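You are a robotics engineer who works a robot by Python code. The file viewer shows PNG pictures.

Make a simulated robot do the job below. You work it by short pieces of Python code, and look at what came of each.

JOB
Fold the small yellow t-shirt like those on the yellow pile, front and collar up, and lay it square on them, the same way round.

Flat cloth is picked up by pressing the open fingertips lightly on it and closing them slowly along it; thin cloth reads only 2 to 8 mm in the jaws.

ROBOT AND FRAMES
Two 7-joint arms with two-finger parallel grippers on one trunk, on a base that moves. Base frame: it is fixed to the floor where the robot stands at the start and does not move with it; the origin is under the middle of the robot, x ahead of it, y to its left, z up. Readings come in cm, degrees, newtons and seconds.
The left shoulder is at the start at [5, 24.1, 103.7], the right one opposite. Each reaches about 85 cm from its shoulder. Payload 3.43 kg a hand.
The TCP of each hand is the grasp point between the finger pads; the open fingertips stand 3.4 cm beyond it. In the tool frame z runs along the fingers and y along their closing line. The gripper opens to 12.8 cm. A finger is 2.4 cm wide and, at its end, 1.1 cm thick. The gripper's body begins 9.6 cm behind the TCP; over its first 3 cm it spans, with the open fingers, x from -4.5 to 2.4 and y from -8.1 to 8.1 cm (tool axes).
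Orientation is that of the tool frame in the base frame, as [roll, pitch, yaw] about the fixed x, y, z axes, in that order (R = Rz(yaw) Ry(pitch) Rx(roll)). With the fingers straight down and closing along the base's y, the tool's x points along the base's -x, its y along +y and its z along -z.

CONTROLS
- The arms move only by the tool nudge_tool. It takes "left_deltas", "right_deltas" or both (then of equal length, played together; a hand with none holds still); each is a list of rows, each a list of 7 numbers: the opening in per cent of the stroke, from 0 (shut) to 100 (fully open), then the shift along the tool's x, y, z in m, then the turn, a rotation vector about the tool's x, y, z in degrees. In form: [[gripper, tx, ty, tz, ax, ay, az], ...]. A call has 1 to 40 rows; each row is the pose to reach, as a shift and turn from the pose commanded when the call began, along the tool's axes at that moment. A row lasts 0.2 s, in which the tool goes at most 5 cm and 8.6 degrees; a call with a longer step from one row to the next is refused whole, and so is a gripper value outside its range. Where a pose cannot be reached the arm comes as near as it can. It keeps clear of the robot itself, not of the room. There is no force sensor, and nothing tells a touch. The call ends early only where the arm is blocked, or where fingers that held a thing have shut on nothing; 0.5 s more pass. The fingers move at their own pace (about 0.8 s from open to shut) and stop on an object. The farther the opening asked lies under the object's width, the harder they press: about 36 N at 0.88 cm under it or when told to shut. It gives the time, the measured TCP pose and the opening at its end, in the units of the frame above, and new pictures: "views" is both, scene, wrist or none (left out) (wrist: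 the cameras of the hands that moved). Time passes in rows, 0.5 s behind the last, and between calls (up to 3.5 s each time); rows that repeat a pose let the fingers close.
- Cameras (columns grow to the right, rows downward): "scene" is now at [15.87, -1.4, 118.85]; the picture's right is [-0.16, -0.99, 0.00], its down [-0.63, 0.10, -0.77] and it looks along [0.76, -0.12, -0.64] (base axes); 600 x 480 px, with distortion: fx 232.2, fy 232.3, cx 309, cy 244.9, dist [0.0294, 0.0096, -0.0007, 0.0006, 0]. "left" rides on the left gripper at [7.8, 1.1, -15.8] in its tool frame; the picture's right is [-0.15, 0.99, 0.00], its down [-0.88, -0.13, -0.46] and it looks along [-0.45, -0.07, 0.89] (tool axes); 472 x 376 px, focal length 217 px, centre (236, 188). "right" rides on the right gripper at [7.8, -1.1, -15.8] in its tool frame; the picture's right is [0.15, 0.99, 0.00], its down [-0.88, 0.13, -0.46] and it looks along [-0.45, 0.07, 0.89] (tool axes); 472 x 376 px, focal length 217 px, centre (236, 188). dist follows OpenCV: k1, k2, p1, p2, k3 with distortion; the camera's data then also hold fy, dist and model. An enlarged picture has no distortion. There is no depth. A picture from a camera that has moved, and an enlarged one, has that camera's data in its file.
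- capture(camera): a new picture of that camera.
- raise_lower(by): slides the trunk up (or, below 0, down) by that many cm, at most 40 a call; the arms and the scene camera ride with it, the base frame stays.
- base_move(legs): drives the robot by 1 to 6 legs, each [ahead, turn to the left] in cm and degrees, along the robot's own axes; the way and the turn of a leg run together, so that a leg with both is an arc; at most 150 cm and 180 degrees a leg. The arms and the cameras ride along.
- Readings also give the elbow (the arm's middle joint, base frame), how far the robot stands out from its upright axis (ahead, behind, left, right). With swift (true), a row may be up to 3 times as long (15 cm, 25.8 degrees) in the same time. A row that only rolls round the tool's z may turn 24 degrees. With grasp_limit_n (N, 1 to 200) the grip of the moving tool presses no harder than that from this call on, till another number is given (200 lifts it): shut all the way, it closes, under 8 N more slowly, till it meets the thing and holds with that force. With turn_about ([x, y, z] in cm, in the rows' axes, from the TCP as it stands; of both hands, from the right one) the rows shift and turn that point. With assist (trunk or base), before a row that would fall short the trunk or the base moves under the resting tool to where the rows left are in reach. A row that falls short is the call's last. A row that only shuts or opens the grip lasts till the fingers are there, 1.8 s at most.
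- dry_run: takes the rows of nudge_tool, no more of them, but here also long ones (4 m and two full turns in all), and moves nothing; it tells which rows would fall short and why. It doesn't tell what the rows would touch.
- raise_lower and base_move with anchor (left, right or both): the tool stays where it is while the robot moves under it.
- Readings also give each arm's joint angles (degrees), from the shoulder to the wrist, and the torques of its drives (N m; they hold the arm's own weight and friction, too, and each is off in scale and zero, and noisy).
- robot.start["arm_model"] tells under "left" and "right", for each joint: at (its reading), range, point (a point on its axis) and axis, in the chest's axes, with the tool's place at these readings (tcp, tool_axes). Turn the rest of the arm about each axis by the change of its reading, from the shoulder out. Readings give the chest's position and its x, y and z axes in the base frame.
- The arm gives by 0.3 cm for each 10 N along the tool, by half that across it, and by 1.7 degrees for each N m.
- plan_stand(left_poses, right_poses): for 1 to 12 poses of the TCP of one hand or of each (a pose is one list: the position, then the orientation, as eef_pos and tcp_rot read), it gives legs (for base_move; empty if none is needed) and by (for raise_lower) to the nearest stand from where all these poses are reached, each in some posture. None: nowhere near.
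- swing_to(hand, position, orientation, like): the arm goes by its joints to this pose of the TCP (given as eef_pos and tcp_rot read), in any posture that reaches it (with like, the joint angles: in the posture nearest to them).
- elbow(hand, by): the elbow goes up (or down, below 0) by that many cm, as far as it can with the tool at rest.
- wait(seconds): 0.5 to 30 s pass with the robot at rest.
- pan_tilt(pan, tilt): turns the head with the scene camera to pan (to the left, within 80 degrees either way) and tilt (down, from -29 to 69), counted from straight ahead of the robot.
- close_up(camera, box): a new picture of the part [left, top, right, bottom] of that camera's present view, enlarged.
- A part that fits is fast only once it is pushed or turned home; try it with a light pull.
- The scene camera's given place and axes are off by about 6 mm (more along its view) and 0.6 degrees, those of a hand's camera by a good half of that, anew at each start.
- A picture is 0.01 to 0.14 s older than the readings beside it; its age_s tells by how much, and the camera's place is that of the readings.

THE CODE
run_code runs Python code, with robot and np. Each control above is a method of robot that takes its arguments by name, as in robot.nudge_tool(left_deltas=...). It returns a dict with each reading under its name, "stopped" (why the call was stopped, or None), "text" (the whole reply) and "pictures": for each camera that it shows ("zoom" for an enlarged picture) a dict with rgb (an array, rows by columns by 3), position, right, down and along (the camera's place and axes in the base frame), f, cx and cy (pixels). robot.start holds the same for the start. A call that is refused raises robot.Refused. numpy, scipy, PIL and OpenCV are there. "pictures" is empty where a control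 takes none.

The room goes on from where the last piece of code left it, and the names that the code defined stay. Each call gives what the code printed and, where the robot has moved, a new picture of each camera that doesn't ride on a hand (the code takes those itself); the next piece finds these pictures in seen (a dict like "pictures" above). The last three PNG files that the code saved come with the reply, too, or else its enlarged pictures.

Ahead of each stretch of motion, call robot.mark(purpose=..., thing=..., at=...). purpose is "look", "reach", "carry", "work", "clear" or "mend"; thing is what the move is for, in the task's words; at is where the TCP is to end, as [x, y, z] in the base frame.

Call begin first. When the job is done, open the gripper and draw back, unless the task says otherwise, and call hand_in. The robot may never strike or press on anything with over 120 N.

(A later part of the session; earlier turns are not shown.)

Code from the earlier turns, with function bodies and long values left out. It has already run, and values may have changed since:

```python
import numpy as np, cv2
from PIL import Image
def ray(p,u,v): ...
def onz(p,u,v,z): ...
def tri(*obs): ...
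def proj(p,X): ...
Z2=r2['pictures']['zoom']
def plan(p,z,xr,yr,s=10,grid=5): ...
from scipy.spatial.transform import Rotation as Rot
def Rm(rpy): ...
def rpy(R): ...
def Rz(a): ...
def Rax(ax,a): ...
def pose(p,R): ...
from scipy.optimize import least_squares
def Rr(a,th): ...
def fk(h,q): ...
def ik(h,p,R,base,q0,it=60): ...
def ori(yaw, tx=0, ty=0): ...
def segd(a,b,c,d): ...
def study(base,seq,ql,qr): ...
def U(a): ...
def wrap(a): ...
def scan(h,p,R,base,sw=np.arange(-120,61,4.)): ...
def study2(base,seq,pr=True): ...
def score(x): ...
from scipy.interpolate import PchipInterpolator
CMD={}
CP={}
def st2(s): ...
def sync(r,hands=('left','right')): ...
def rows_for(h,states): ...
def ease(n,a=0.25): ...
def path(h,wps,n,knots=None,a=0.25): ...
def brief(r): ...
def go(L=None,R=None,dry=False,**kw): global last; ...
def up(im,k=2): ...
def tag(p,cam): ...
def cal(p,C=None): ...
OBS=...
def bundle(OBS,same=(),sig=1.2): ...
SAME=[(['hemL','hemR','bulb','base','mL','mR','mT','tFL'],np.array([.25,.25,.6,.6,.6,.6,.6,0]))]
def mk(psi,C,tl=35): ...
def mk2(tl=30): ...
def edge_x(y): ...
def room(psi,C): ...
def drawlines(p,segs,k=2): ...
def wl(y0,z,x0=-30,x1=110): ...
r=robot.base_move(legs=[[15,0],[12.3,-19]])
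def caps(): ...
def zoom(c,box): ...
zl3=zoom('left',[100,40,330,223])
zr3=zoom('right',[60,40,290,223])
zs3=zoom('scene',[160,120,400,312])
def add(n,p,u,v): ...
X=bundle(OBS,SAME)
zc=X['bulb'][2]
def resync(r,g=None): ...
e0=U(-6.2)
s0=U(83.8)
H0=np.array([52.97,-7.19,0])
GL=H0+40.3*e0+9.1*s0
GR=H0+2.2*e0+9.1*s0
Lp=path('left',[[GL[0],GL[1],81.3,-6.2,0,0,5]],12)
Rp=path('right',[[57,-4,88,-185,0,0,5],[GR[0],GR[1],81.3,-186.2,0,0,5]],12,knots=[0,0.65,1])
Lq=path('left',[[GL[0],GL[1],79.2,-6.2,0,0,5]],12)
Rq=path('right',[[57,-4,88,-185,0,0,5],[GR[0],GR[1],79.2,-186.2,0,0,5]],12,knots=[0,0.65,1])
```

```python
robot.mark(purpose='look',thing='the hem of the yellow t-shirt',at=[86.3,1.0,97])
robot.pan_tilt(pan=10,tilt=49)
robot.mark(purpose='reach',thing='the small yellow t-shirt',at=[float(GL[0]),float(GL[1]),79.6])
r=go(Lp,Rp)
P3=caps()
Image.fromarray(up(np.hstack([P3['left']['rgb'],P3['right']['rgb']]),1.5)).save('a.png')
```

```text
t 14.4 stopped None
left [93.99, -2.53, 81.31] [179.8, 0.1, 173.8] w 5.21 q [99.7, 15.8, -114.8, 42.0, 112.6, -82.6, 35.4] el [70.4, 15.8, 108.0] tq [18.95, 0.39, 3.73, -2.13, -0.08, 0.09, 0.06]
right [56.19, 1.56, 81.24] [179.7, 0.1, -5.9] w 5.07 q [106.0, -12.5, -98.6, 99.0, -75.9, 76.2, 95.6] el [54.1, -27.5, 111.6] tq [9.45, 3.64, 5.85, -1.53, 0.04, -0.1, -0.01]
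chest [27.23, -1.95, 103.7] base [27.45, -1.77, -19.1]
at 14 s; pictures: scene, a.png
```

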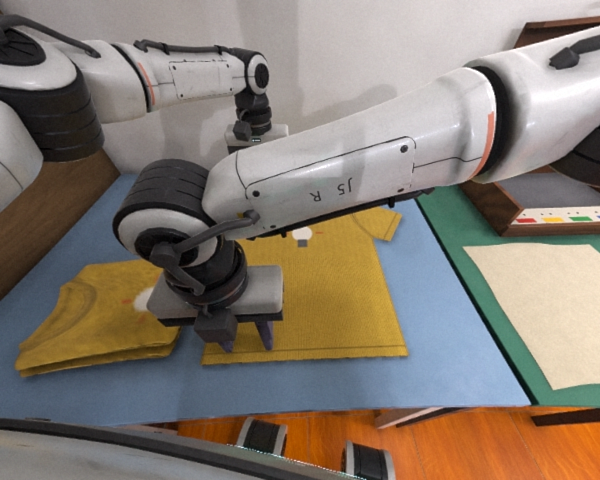

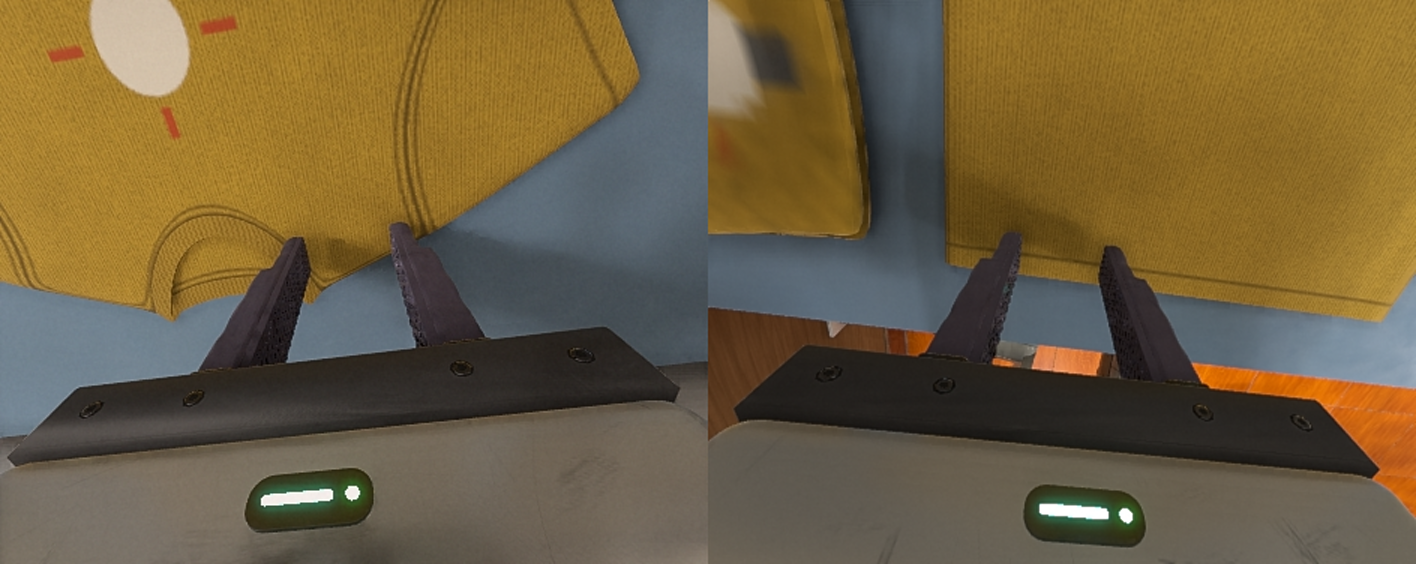

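```python
def add1(n,p,u,v): OBS.setdefault(n,[]).append((p,u,v))
def redc(p,u,v,w=22):
    im=p['rgb'].astype(float);u=int(u);v=int(v);v0=max(v-w,0);u0=max(u-w,0);s=im[v0:v+w,u0:u+w];m=(s[...,0]/(s[...,1]+1)>1.8)
    yy,xx=np.nonzero(m);return xx.mean()+u0+0.5,yy.mean()+v0+0.5
for n,u,v in(('mL',219/1.5,25/1.5),('mR',66/1.5,54/1.5),('mT',171/1.5,123/1.5)):
    c=redc(P3['left'],u,v,16);print(n,c,proj(cal(P3['left']),X[n]));add1(n,P3['left'],*c)
add1('colR',P3['left'],174/1.5,321/1.5);add1('slv1',P3['left'],639/1.5,77/1.5)
add1('hemL',P3['right'],(947-708)/1.5,262/1.5);add1('hemR',P3['right'],(1383-708)/1.5,322/1.5)
X=bundle(OBS,SAME)
def mark_pts(p,pts,k=2,col=(0,255,0)):
    im=up(np.ascontiguousarray(p['rgb']),k)
    for u,v in proj(cal(p),pts)*k: cv2.circle(im,(int(u),int(v)),3,col,-1)
    return im
def tips(h,dz=0,w=None):
    p,R=CP[h];w=CMD[h][6] if w is None else w
    return np.array([p+R@np.array([a,b*w/2,3.4])+[0,0,dz] for a in(-1.2,1.2) for b in(-1,1)])
zs=zoom('scene',[180,290,305,390])
Image.fromarray(mark_pts(zs,tips('right'),1.5)).save('a.png')
```

```text
mL (np.float64(145.85365853658536), np.float64(17.225609756097562)) [[145.08332133  15.88530956]]
mR (np.float64(43.97019867549669), np.float64(36.14900662251655)) [[42.45501127 34.93198134]]
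mT (np.float64(113.9954128440367), np.float64(81.92201834862385)) [[113.10254493  81.31506566]]
scene [ 0.26  0.46  0.97  0.32  0.1  -0.31]
left [ 0.11  0.36  0.09 -0.07  0.06  0.05]
right [ 0.07 -0.05 -0.12  0.17 -0.01  0.16]
hemL [54.75  9.28 76.34] [0.12 0.1  0.24]
hemR [ 51.25 -23.65  76.38] [0.07 0.07 0.22]
bulb [ 80.63 -10.21  76.68] [0.14 0.12 0.24]
base [77.54 -9.87 76.65] [0.13 0.12 0.24]
mL [81.21 -6.12 76.63] [0.13 0.12 0.23]
mR [ 80.32 -14.32  76.62] [0.12 0.12 0.23]
mT [ 84.58 -10.64  76.64] [0.14 0.12 0.24]
pm [65.97 21.73 79.71] [0.24 0.15 0.31]
pcn [61.22 34.09 79.26] [0.22 0.2  0.32]
tFL [52.31 47.26 76.06] [0.21 0.26 0.25]
slv1 [88.97 14.87 76.54] [0.18 0.17 0.27]
slv2 [79.55 10.28 76.7 ] [0.15 0.14 0.28]
colR [ 97.09 -17.47  76.26] [0.23 0.22 0.35]
pitL [80.7   6.6  76.47] [0.15 0.14 0.31]
shL [94.92  2.3  76.42] [0.26 0.15 0.37]
cost 10.26708900629465
at 14 s; pictures: a.png
```

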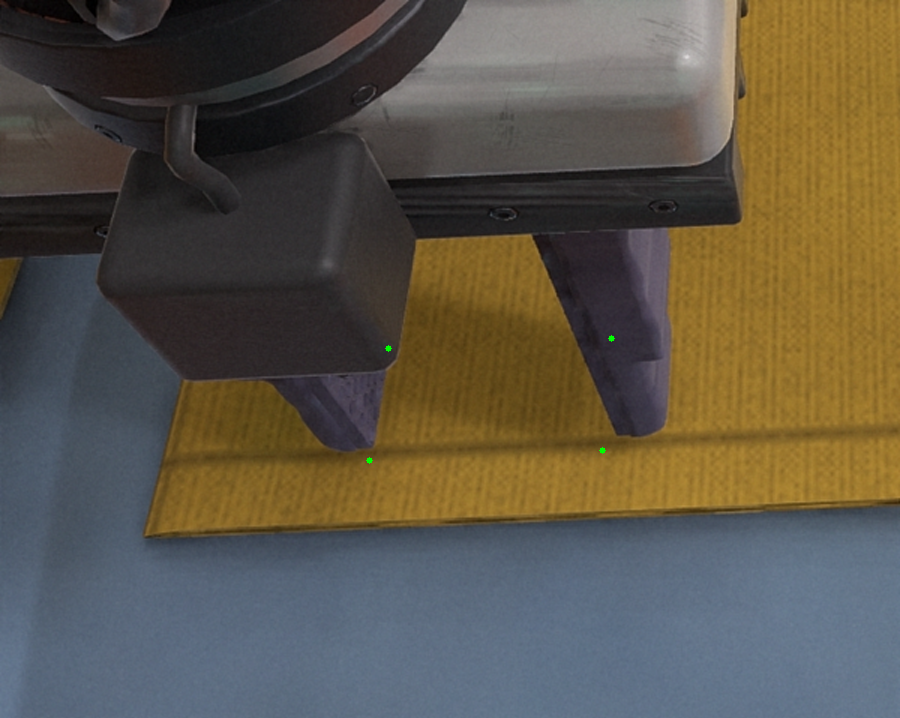

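```python
robot.mark(purpose='reach',thing='the small yellow t-shirt',at=[float(GL[0]),float(GL[1]),79.4])
def to(h,**kw):
    s=CMD[h].copy()
    for k,v in kw.items(): s['x y z yaw tx ty g'.split().index(k)]=v
    return s
r=go(path('left',[to('left',z=79.4)],4),path('right',[to('right',z=79.4)],4))
```

```text
t 16.0 stopped None
left [94.03, -2.52, 79.67] [-179.9, 0.1, 173.9] w 4.98 q [97.8, 15.9, -114.3, 41.6, 111.8, -81.2, 35.3] el [70.5, 15.8, 107.0] tq [16.17, -0.14, 2.69, -1.54, -0.05, 0.09, 0.02]
right [56.18, 1.6, 79.62] [179.9, -0.2, -6.4] w 4.67 q [104.7, -13.0, -100.6, 99.2, -77.7, 74.4, 96.6] el [54.3, -27.3, 110.9] tq [8.88, 2.35, 4.39, -0.97, 0.03, -0.24, 0.08]
chest [27.17, -1.95, 103.7] base [27.45, -1.77, -19.1]
at 16 s; pictures: scene
```

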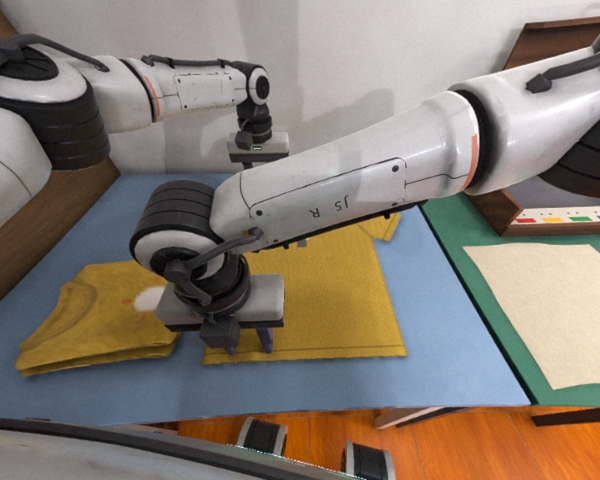

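```python
robot.mark(purpose='work',thing='pinch the small yellow t-shirt on its left fold line',at=[float(GL[0]),float(GL[1]),79.6])
gs=[4.3,3.8,3.3,2.8,2.3,1.8,1.3,0.6,0,0]
r=go([to('left',g=g) for g in gs],[to('right',g=g) for g in gs])
P4=caps()
a=zoom('left',[150,110,320,245]);b=zoom('right',[150,110,320,245]);zs=zoom('scene',[180,290,305,390])
Image.fromarray(np.hstack([P4['left']['rgb'],P4['right']['rgb']])).save('a.png');Image.fromarray(np.hstack([a['rgb'],b['rgb']])).save('b.png');Image.fromarray(zs['rgb']).save('c.png')
```

```text
t 25.0 stopped None
left [94.04, -2.56, 79.69] [-179.9, 0.0, 173.8] w 0.38 q [97.7, 15.7, -114.1, 41.2, 111.6, -81.5, 35.0] el [70.5, 15.7, 106.9] tq [15.99, 0.26, 2.82, -1.88, -0.16, 0.05, 0.04]
right [56.17, 1.61, 79.63] [-179.6, -0.2, -6.4] w 0.74 q [104.7, -12.6, -100.6, 99.6, -77.9, 74.0, 96.8] el [54.3, -27.5, 110.9] tq [8.69, 2.54, 4.14, -1.06, 0.24, 0.22, 0.03]
chest [27.17, -1.94, 103.7] base [27.45, -1.77, -19.1]
at 25 s; pictures: scene, a.png, b.png, c.png
```

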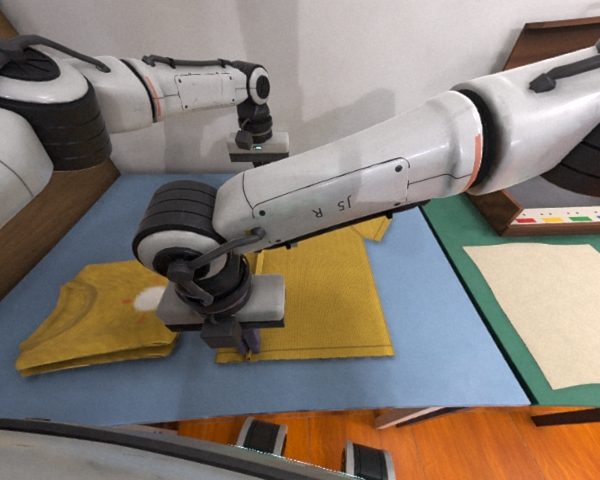

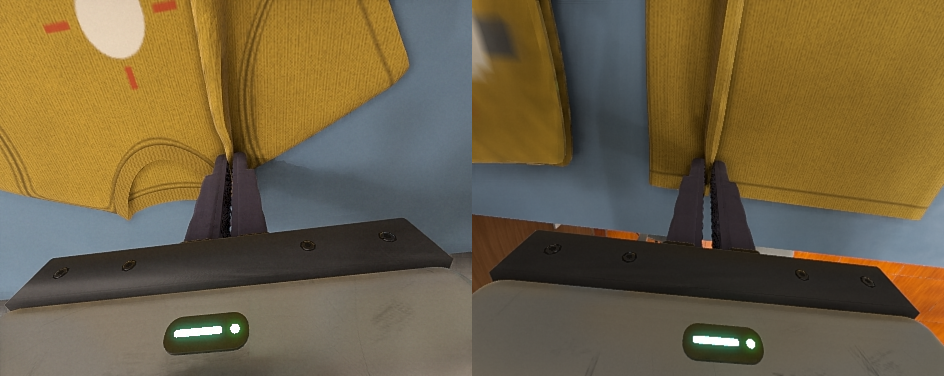

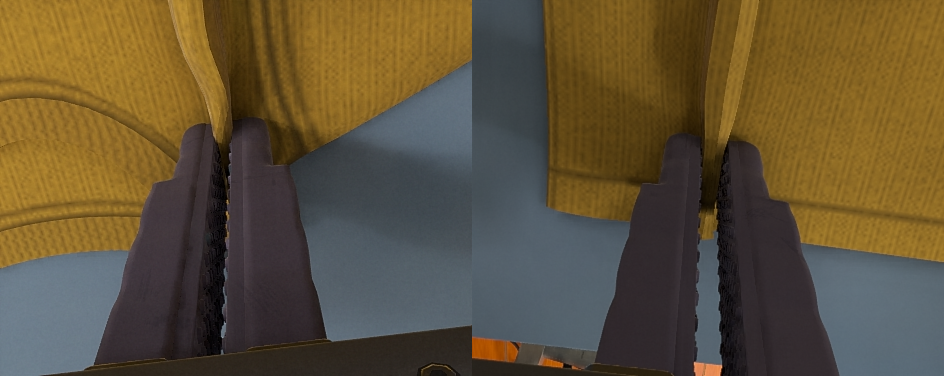

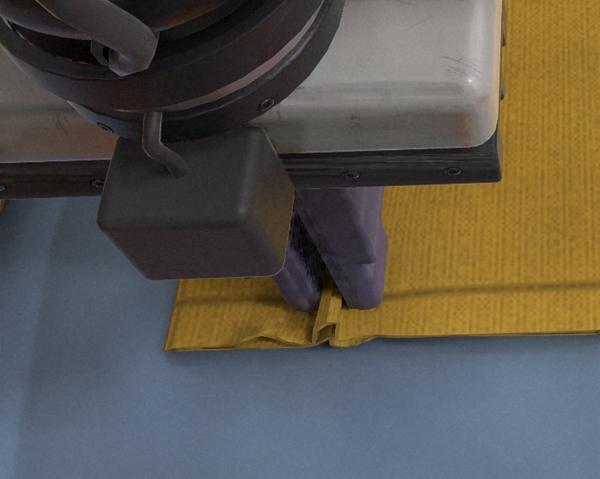

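```python
robot.mark(purpose='work',thing='fold the small yellow t-shirt: lift it by the fold line',at=[float(GL[0]),float(GL[1]),91])
r=robot.raise_lower(by=11.5);brief(r);last=r
P5=caps()
zs=zoom('scene',[160,260,360,420])
Image.fromarray(up(np.hstack([P5['left']['rgb'],P5['right']['rgb']]),1.5)).save('a.png');Image.fromarray(up(zs['rgb'],1.5)).save('b.png')
```

```text
t 26.9 stopped None
left [94.06, -2.57, 90.84] [-180.0, 0.0, 173.7] w 0.38 q [97.5, 15.5, -115.0, 41.3, 112.2, -80.7, 35.0] el [70.5, 15.6, 118.6] tq [19.51, 0.55, 4.22, -2.5, 0.05, -0.01, -0.02]
right [56.16, 1.61, 90.82] [-179.9, 0.0, -6.4] w 0.32 q [104.1, -12.9, -101.1, 99.5, -78.4, 73.8, 96.9] el [54.4, -27.4, 122.3] tq [10.09, 3.1, 6.12, -1.27, 0.3, 0.05, -0.01]
chest [27.26, -1.95, 115.44] base [27.45, -1.77, -19.1]
at 28 s; pictures: scene, a.png, b.png
```

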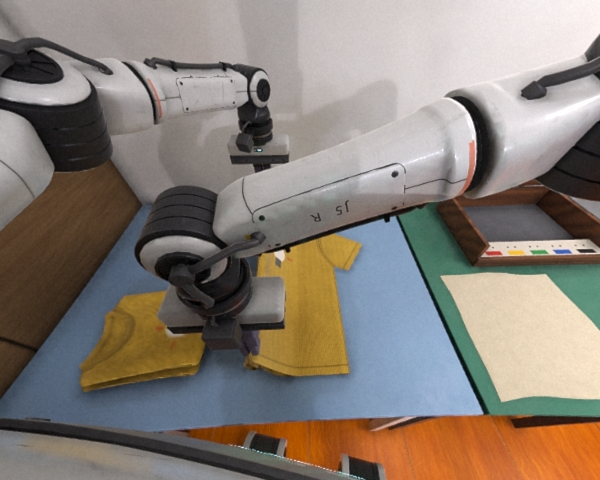

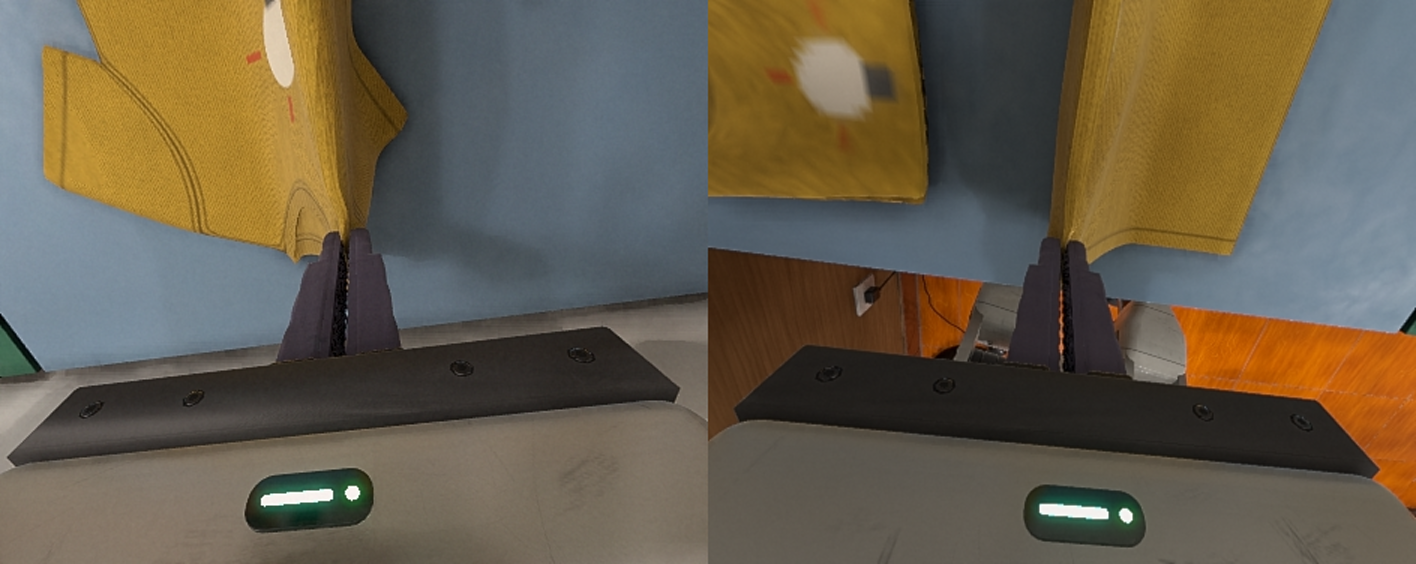

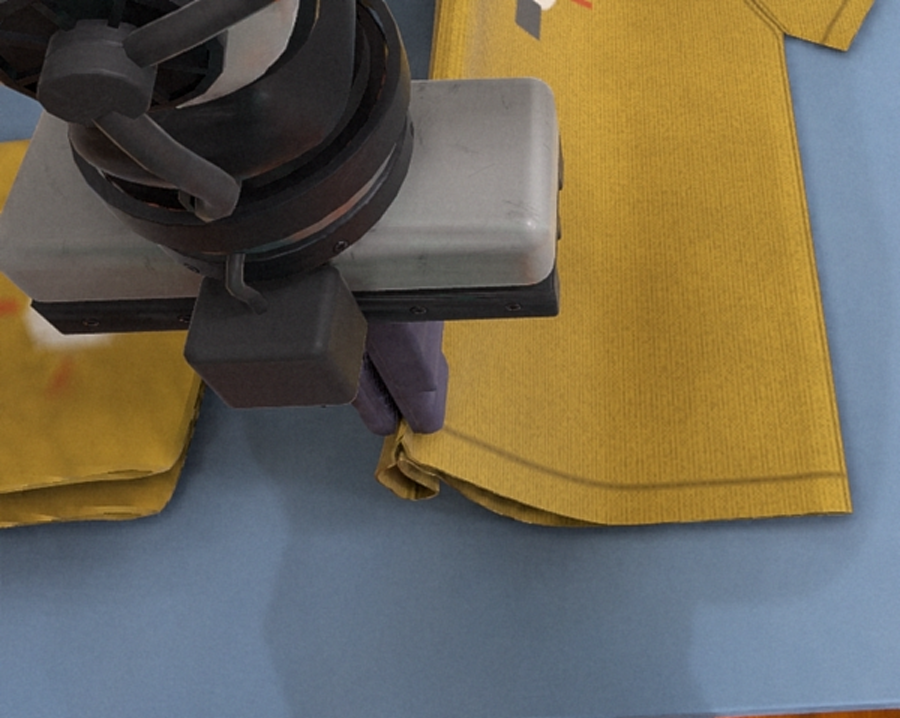

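```python
zs=zoom('scene',[228,342,298,398])
Image.fromarray(up(zs['rgb'],2)).save('a.png')
a=zoom('left',[170,20,300,190]);b=zoom('right',[190,70,320,200])
Image.fromarray(up(a['rgb'],2)).save('b.png');Image.fromarray(up(b['rgb'],2)).save('c.png')
print(onz(cal(P5['scene']),349,374,76.3),onz(cal(P5['right']),(1232-708)/1.5,255/1.5,76.3))
```

```text
[ 52.41294512 -15.63501317  76.3       ] [ 52.43346399 -15.93075686  76.3       ]
at 28 s; pictures: a.png, b.png, c.png
```

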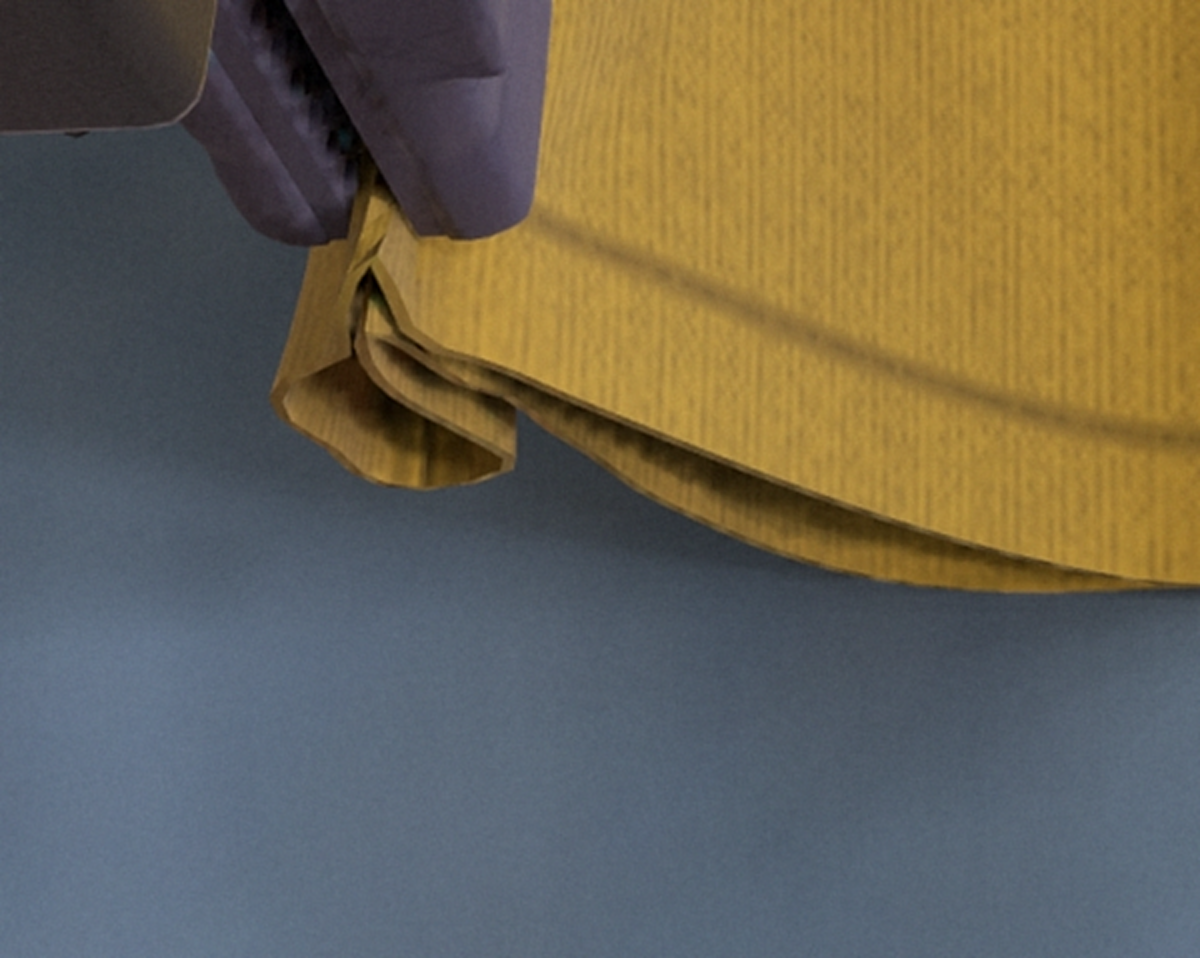

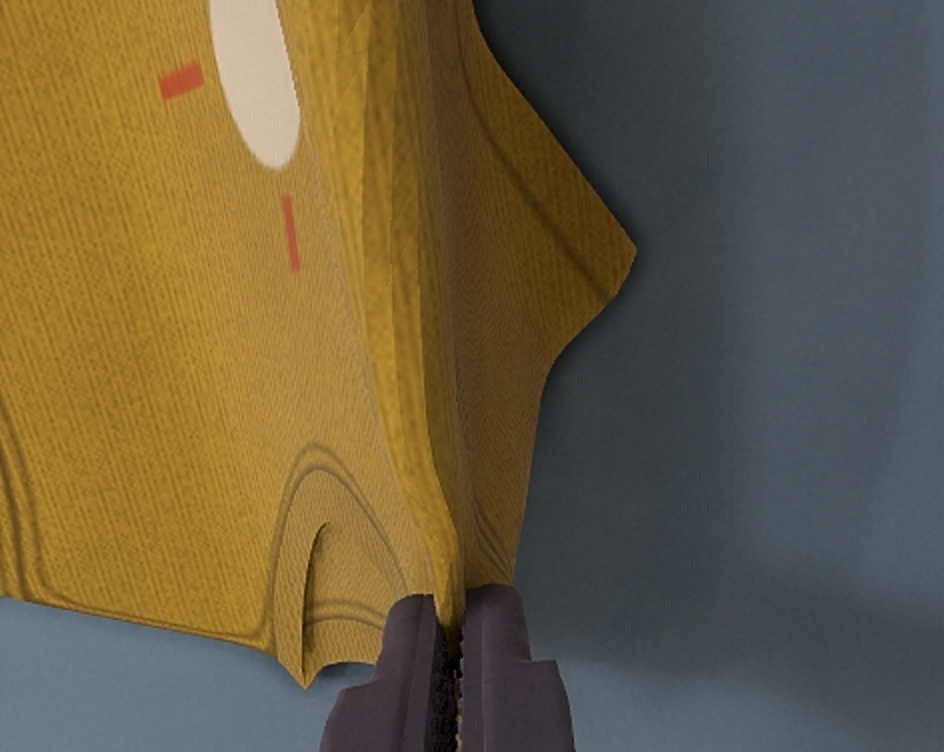

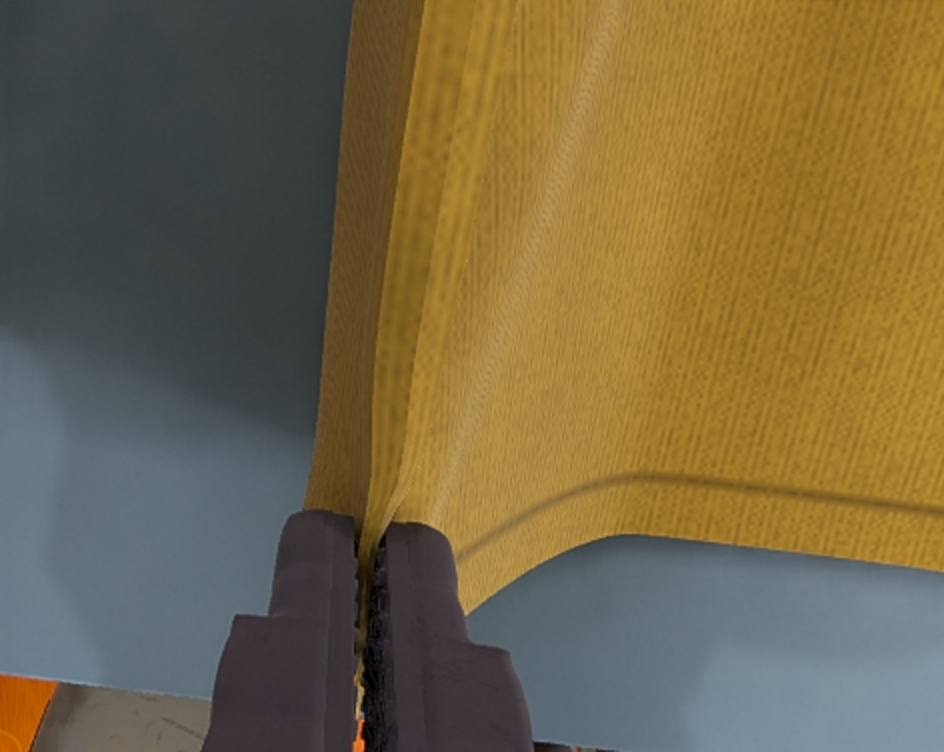

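```python
resync(last)
ZT=76.05
HALF=np.linalg.norm(CP['left'][0][:2]-CP['right'][0][:2])/2
def pair(m):
    # m: tip midpoint x,y, tip height above the table, psi, tilt toward d
    out=[]
    for sg,yaw,tx in((1,m[3],-m[4]),(-1,m[3]-180,m[4])):
        T=np.array([m[0],m[1],ZT+m[2]])+sg*HALF*U(m[3]);R=ori(yaw,tx)
        out.append(np.r_[T-3.4*R[:,2],yaw,tx,0,0])
    return out
mid=(CP['left'][0]+CP['right'][0])/2;v=CP['left'][0]-CP['right'][0]
M=np.array([mid[0],mid[1],mid[2]-3.4-ZT,np.degrees(np.arctan2(v[1],v[0])),0]);print(M,HALF,pair(M))
def ppath(wps,n,knots=None,a=0.25,M0=None):
    W=np.array([M if M0 is None else M0]+list(wps),float);k=np.linspace(0,1,len(W)) if knots is None else np.array(knots,float)
    S=PchipInterpolator(k,W)(ease(n,a));P=[pair(s) for s in S]
    return [p[0] for p in P],[p[1] for p in P],S
def AH(a,h,t):
    p=np.array([CC[0],CC[1],0])+(a-8.75)*U(PSI-90)-0.25*U(PSI);return [p[0],p[1],h,PSI,t]
for PSI,CC in((45,(74,-15)),(50,(77,-14)),(55,(78,-14))):
  for tt in(10,20):
    print(PSI,CC,tt,room(PSI,CC))
    wp=[[M[0]-1,M[1]-4,24,(M[3]+PSI)/2,tt/3],AH(-2,35,tt),AH(12,23.4,15),AH(21,15.3,20),AH(10,8,28),AH(1.5,1.5,35)]
    L_,R_,S=ppath(wp,40,a=0.01);r_=go(L_,R_,dry=True)
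```

```text
left [94.06 -2.57 90.84 -6.3   0.    0.    0.  ]
right [ 5.616e+01  1.610e+00  9.082e+01 -1.864e+02 -1.000e-01 -0.000e+00
  0.000e+00]
[75.11       -0.48       11.38       -6.29372854  0.        ] 19.064904930263886 [array([94.06      , -2.57      , 90.83      , -6.29372854, -0.        ,
        0.        ,  0.        ]), array([  56.16      ,    1.61      ,   90.83      , -186.29372854,
          0.        ,    0.        ,    0.        ])]
45 (74, -15) 10 [8.5 3.8 9.5]
every row is in reach
45 (74, -15) 20 [8.5 3.8 9.5]
right hand would fall short: row 11, 12, 13, 14 (row 11: the arm would meet the robot's body; short by 0.9 cm and 2.0 degrees; another posture of the arm reaches the last pose; with assist the robot looks for a place from which the rows are in reach)
50 (77, -14) 10 [12.5  4.8  9.4]
every row is in reach
50 (77, -14) 20 [12.5  4.8  9.4]
every row is in reach
55 (78, -14) 10 [14.7  4.6  8.5]
every row is in reach
55 (78, -14) 20 [14.7  4.6  8.5]
every row is in reach
at 28 s; pictures: scene
```

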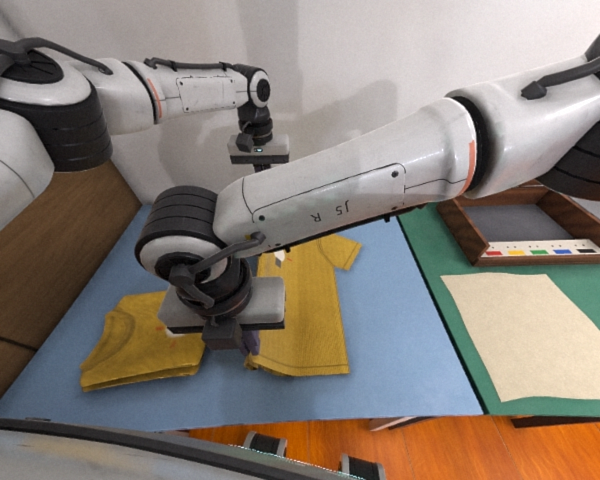

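```python
PSI,CC=50,(76.5,-14)
def pgo(wps,n,knots=None,a=0.25,dry=False):
    global M
    L_,R_,S=ppath(wps,n,knots,a);r=go(L_,R_,dry=dry)
    if not dry: M=S[-1]
    return r
wp=[[M[0]-2,M[1]-3,24,(M[3]+PSI)/2-3,2],AH(-2,35,8)]
robot.mark(purpose='work',thing='fold the small yellow t-shirt: lift it clear',at=[float(v) for v in pair(wp[-1])[0][:3]])
r=pgo(wp,22)
P6=caps()
Image.fromarray(up(np.hstack([P6['left']['rgb'],P6['right']['rgb']]),1.5)).save('a.png');Image.fromarray(up(P6['scene']['rgb'],2)).save('b.png')
```

```text
t 32.6 stopped None
left [79.94, 7.62, 114.52] [-171.9, 0.1, -129.8] w 0.36 q [139.1, 46.6, -116.5, 92.9, 119.5, -92.4, 110.1] el [61.3, 34.4, 131.6] tq [11.12, -3.67, 5.63, -3.46, -0.11, 0.12, 0.06]
right [55.58, -21.53, 114.55] [171.9, 0.2, 50.2] w 0.32 q [127.3, 29.1, -84.6, 111.9, -58.3, 101.0, 16.9] el [40.8, -46.2, 132.3] tq [9.14, 1.17, 4.7, -3.54, -0.05, 0.11, 0.02]
chest [27.24, -1.95, 115.15] base [27.45, -1.77, -19.1]
at 33 s; pictures: scene, a.png, b.png
```

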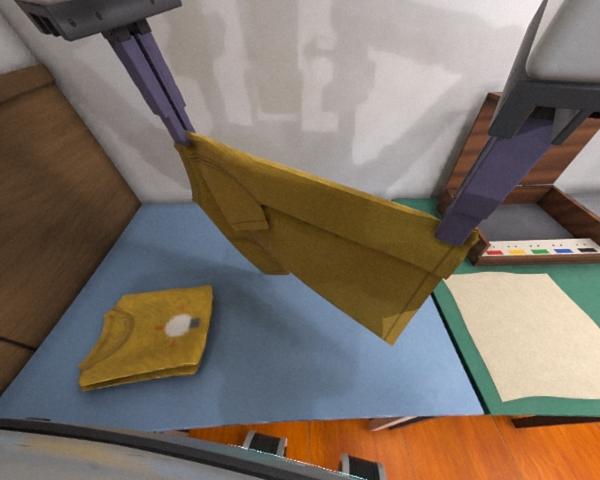

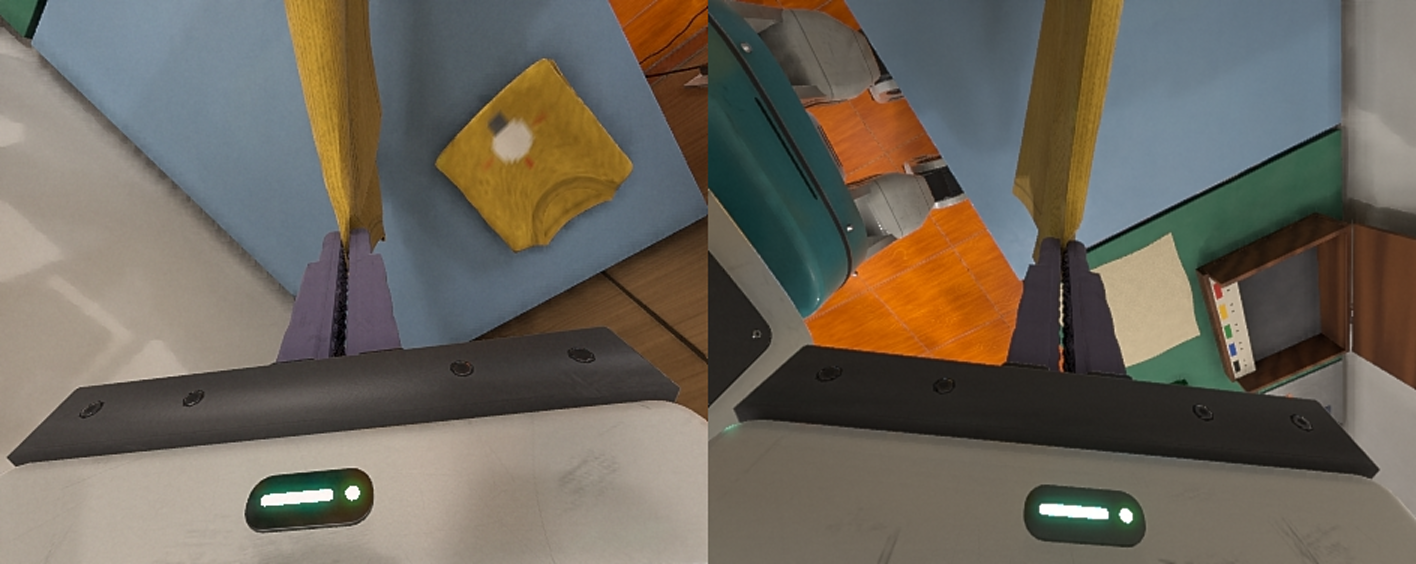

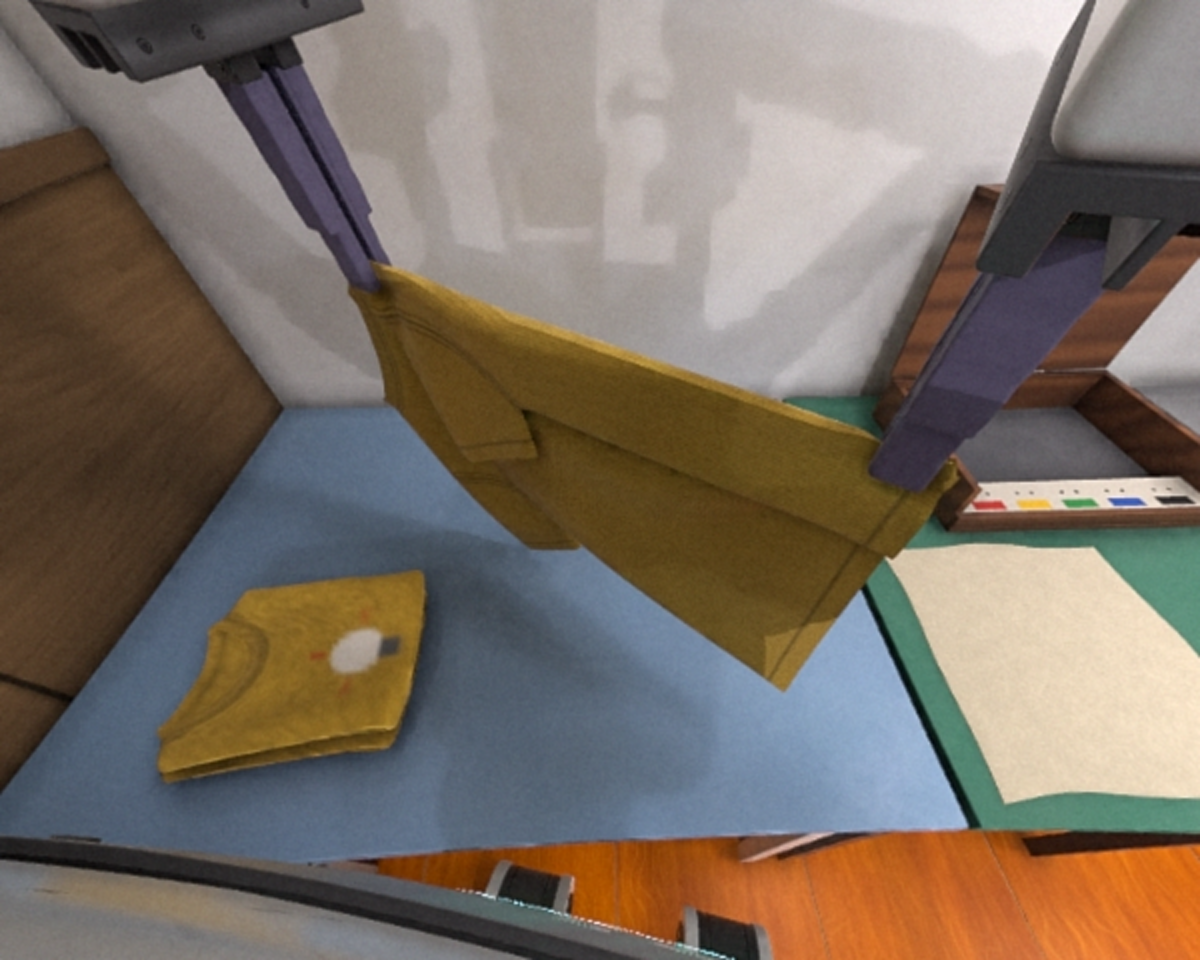

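```python
def sa(P):
    q=np.array(P)-np.array([CC[0],CC[1],ZT]);return np.round([q@U(PSI-90)+8.75,q@U(PSI),q[2]],1)   # a, along, h
def ona(p,u,v,a):
    o,d=ray(cal(p),u,v);n=U(PSI-90);P0=np.array([CC[0],CC[1],0])+(a-8.75)*n;return sa(o+d*((P0-o)@n)/(d@n))
zs=zoom('scene',[160,120,490,384]);Image.fromarray(up(zs['rgb'],2)).save('a.png')
for n,u,v in(('hemB',785,690),('pitB',580,546),('slvB',528,549),('hemA',893,559),('pitA',523,410),('slvA1',468,461),('slvA2',538,457),('ridge',650,362)):
    print(n,[ona(P6['scene'],u/2,v/2,a) for a in(-3,-2,-1)])
```

```text
hemB [array([ -3. , -21.2,   9.2]), array([ -2. , -21.5,   7.1]), array([ -1. , -21.7,   4.9])]
pitB [array([-3. ,  0.3, 15.1]), array([-2. ,  1.1, 13.2]), array([-1. ,  1.9, 11.4])]
slvB [array([-3. ,  7.7,  8.9]), array([-2. ,  8.9,  6.7]), array([-1. , 10.1,  4.6])]
hemA [array([ -3. , -21.3,  30.3]), array([ -2. , -21.6,  29.2]), array([ -1. , -21.8,  28.1])]
pitA [array([-3. ,  4.5, 29.7]), array([-2. ,  5.5, 28.6]), array([-1. ,  6.5, 27.5])]
slvA1 [array([-3. , 13.1, 19.8]), array([-2. , 14.6, 18.2]), array([-1. , 16. , 16.6])]
slvA2 [array([-3. ,  3.8, 25.2]), array([-2. ,  4.8, 23.8]), array([-1. ,  5.7, 22.5])]
ridge [array([-3. , -5.8, 37.4]), array([-2. , -5.3, 36.7]), array([-1. , -4.8, 35.9])]
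at 33 s; pictures: a.png
```

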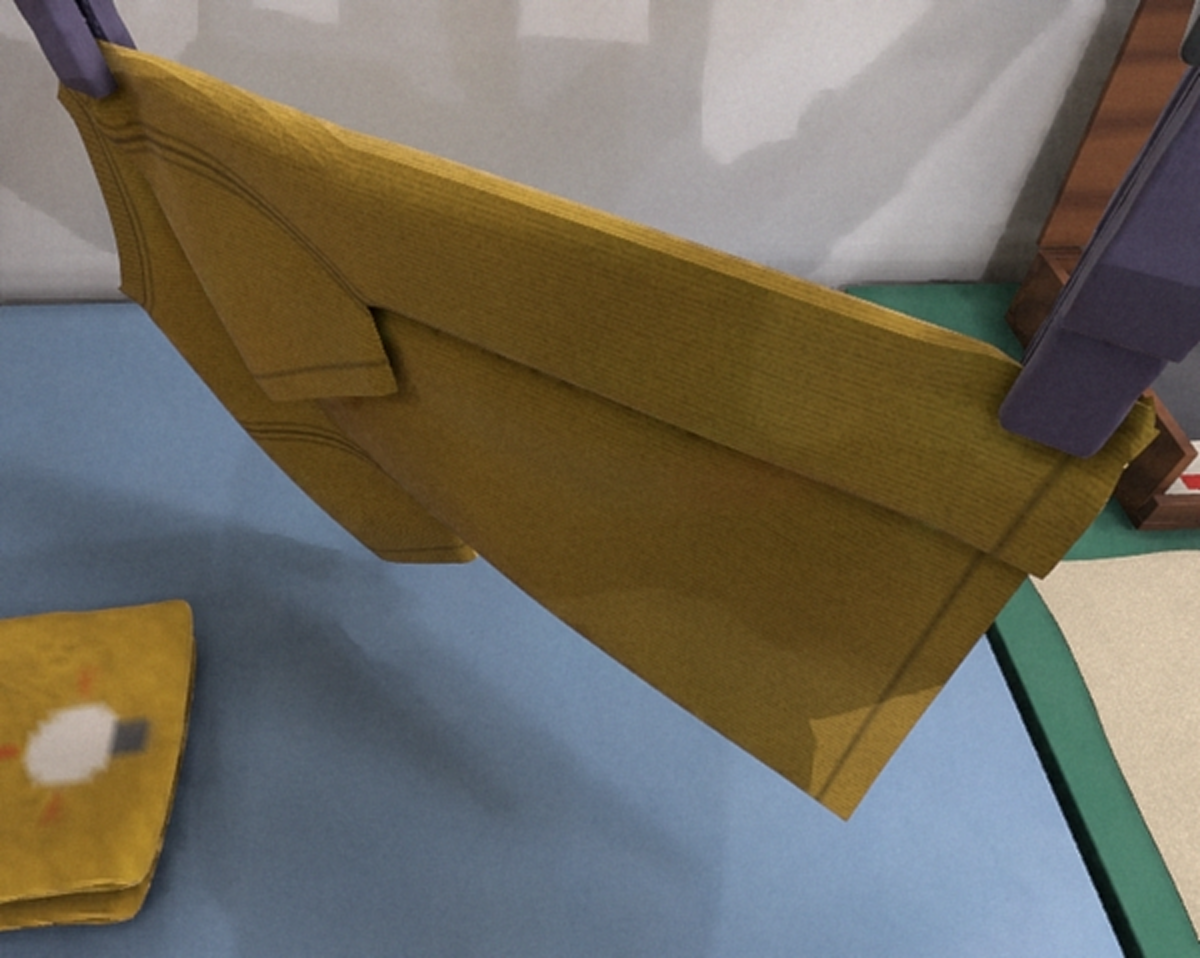

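```python
wp=[AH(3,32.3,9),AH(12,24.3,11),AH(20.5,15.8,13)]
robot.mark(purpose='work',thing='fold the small yellow t-shirt: lay its far side down',at=[float(v) for v in pair(wp[-1])[0][:3]])
r=pgo(wp,20,knots=[0,0.2,0.6,1],a=0.2)
P7=caps()
zs=zoom('scene',[200,180,480,404])
Image.fromarray(up(np.hstack([P7['left']['rgb'],P7['right']['rgb']]),1.5)).save('a.png');Image.fromarray(up(zs['rgb'],2)).save('b.png')
```

```text
t 37.5 stopped None
left [96.97, -6.64, 95.18] [-167.3, 0.1, -130.1] w 0.36 q [102.6, 16.0, -116.1, 45.1, 113.6, -70.5, 93.9] el [70.1, 16.0, 120.89] tq [19.43, 0.73, 4.09, -2.18, -0.1, 0.33, 0.12]
right [72.65, -35.77, 95.31] [167.0, 0.0, 50.2] w 0.32 q [102.8, 33.5, -102.1, 92.9, -92.4, 82.2, -9.9] el [44.0, -49.6, 120.8] tq [14.06, 0.51, 6.23, -1.22, -0.18, 0.01, 0.02]
chest [27.23, -1.95, 115.18] base [27.45, -1.77, -19.1]
at 38 s; pictures: scene, a.png, b.png
```

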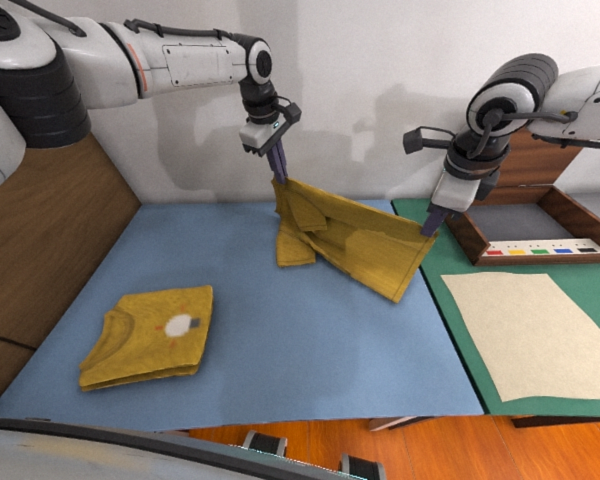

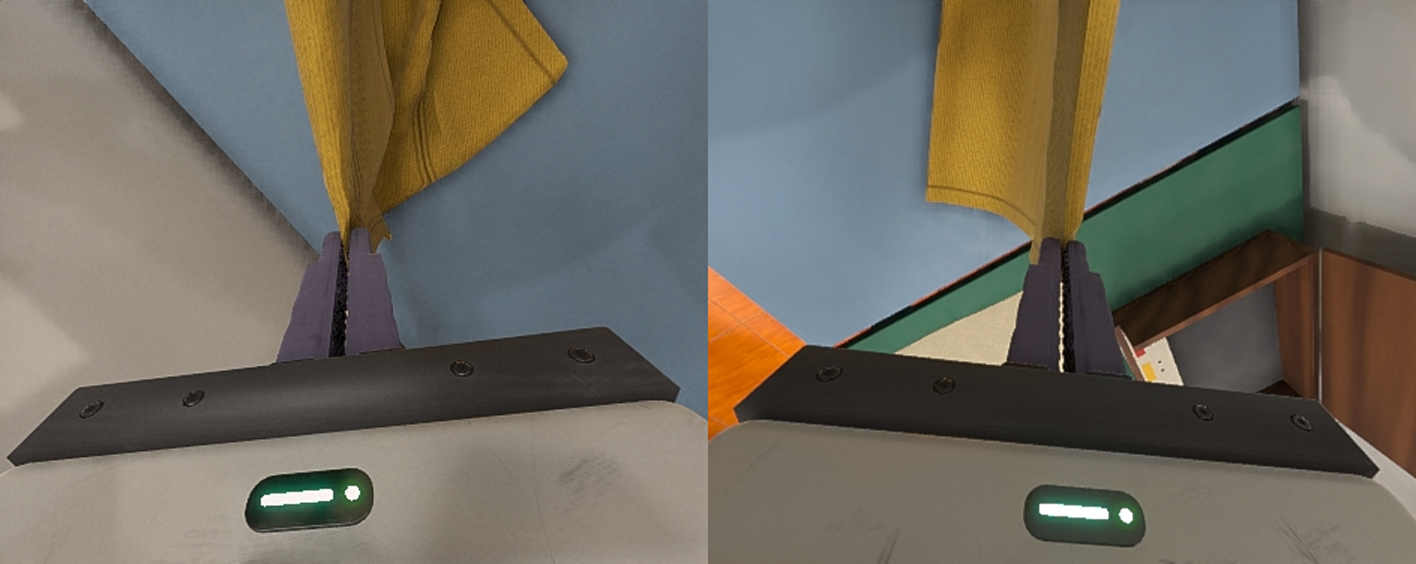

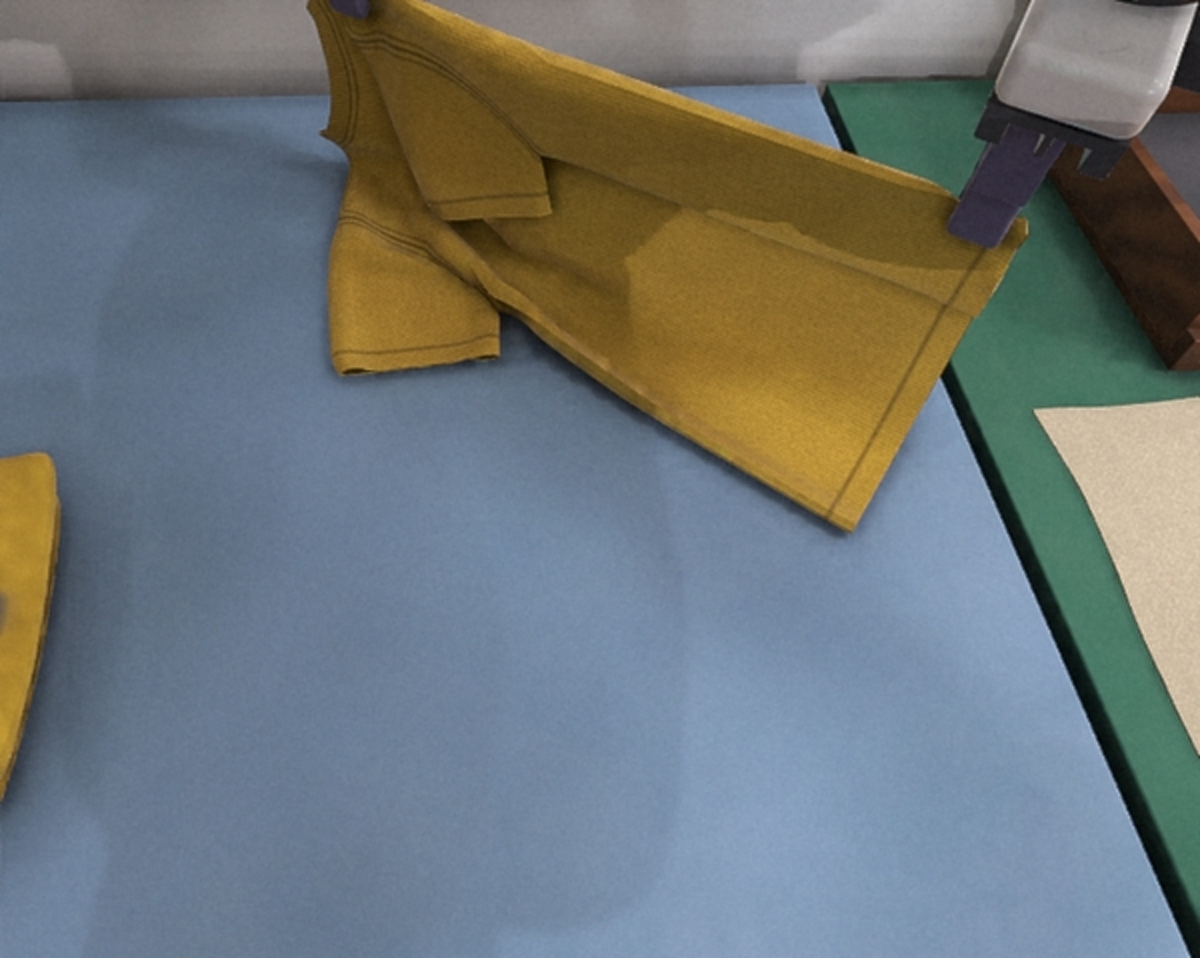

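```python
def onh(p,u,v,h): return sa(onz(cal(p),u,v,ZT+h))
for n,u,v in(('hemB',852,532),('seam1',700,446),('seam2',600,385),('pitB',502,312),('slvB1',340,374),('slvB2',499,356),('sh',341,220)):
    print(n,onh(zs,u/2,v/2,0.3),onh(zs,u/2,v/2,1.5))
print(onh(P7['right'],(926-708)/1.5,201/1.5,0.3),onh(P7['left'],568/1.5,65/1.5,0.3))
z2=zoom('scene',[255,185,375,281]);z3=zoom('left',[190,0,400,168]);z4=zoom('right',[110,0,320,168])
Image.fromarray(up(z2['rgb'],2)).save('a.png');Image.fromarray(up(z3['rgb'],2)).save('b.png');Image.fromarray(up(z4['rgb'],2)).save('c.png')
```

```text
hemB [ 11.2 -20.4   0.3] [ 10.4 -20.3   1.5]
seam1 [ 12.  -10.9   0.3] [ 11.2 -11.    1.5]
seam2 [12.9 -3.8  0.3] [12.  -4.1  1.5]
pitB [14.8  4.4  0.3] [13.9  4.   1.5]
slvB1 [ 5.  10.6  0.3] [ 4.4 10.   1.5]
slvB2 [11.5  2.8  0.3] [10.7  2.3  1.5]
sh [16.1 18.7  0.3] [15.2 17.9  1.5]
[ 10.7 -20.6   0.3] [ 4.9 10.5  0.3]
at 38 s; pictures: a.png, b.png, c.png
```

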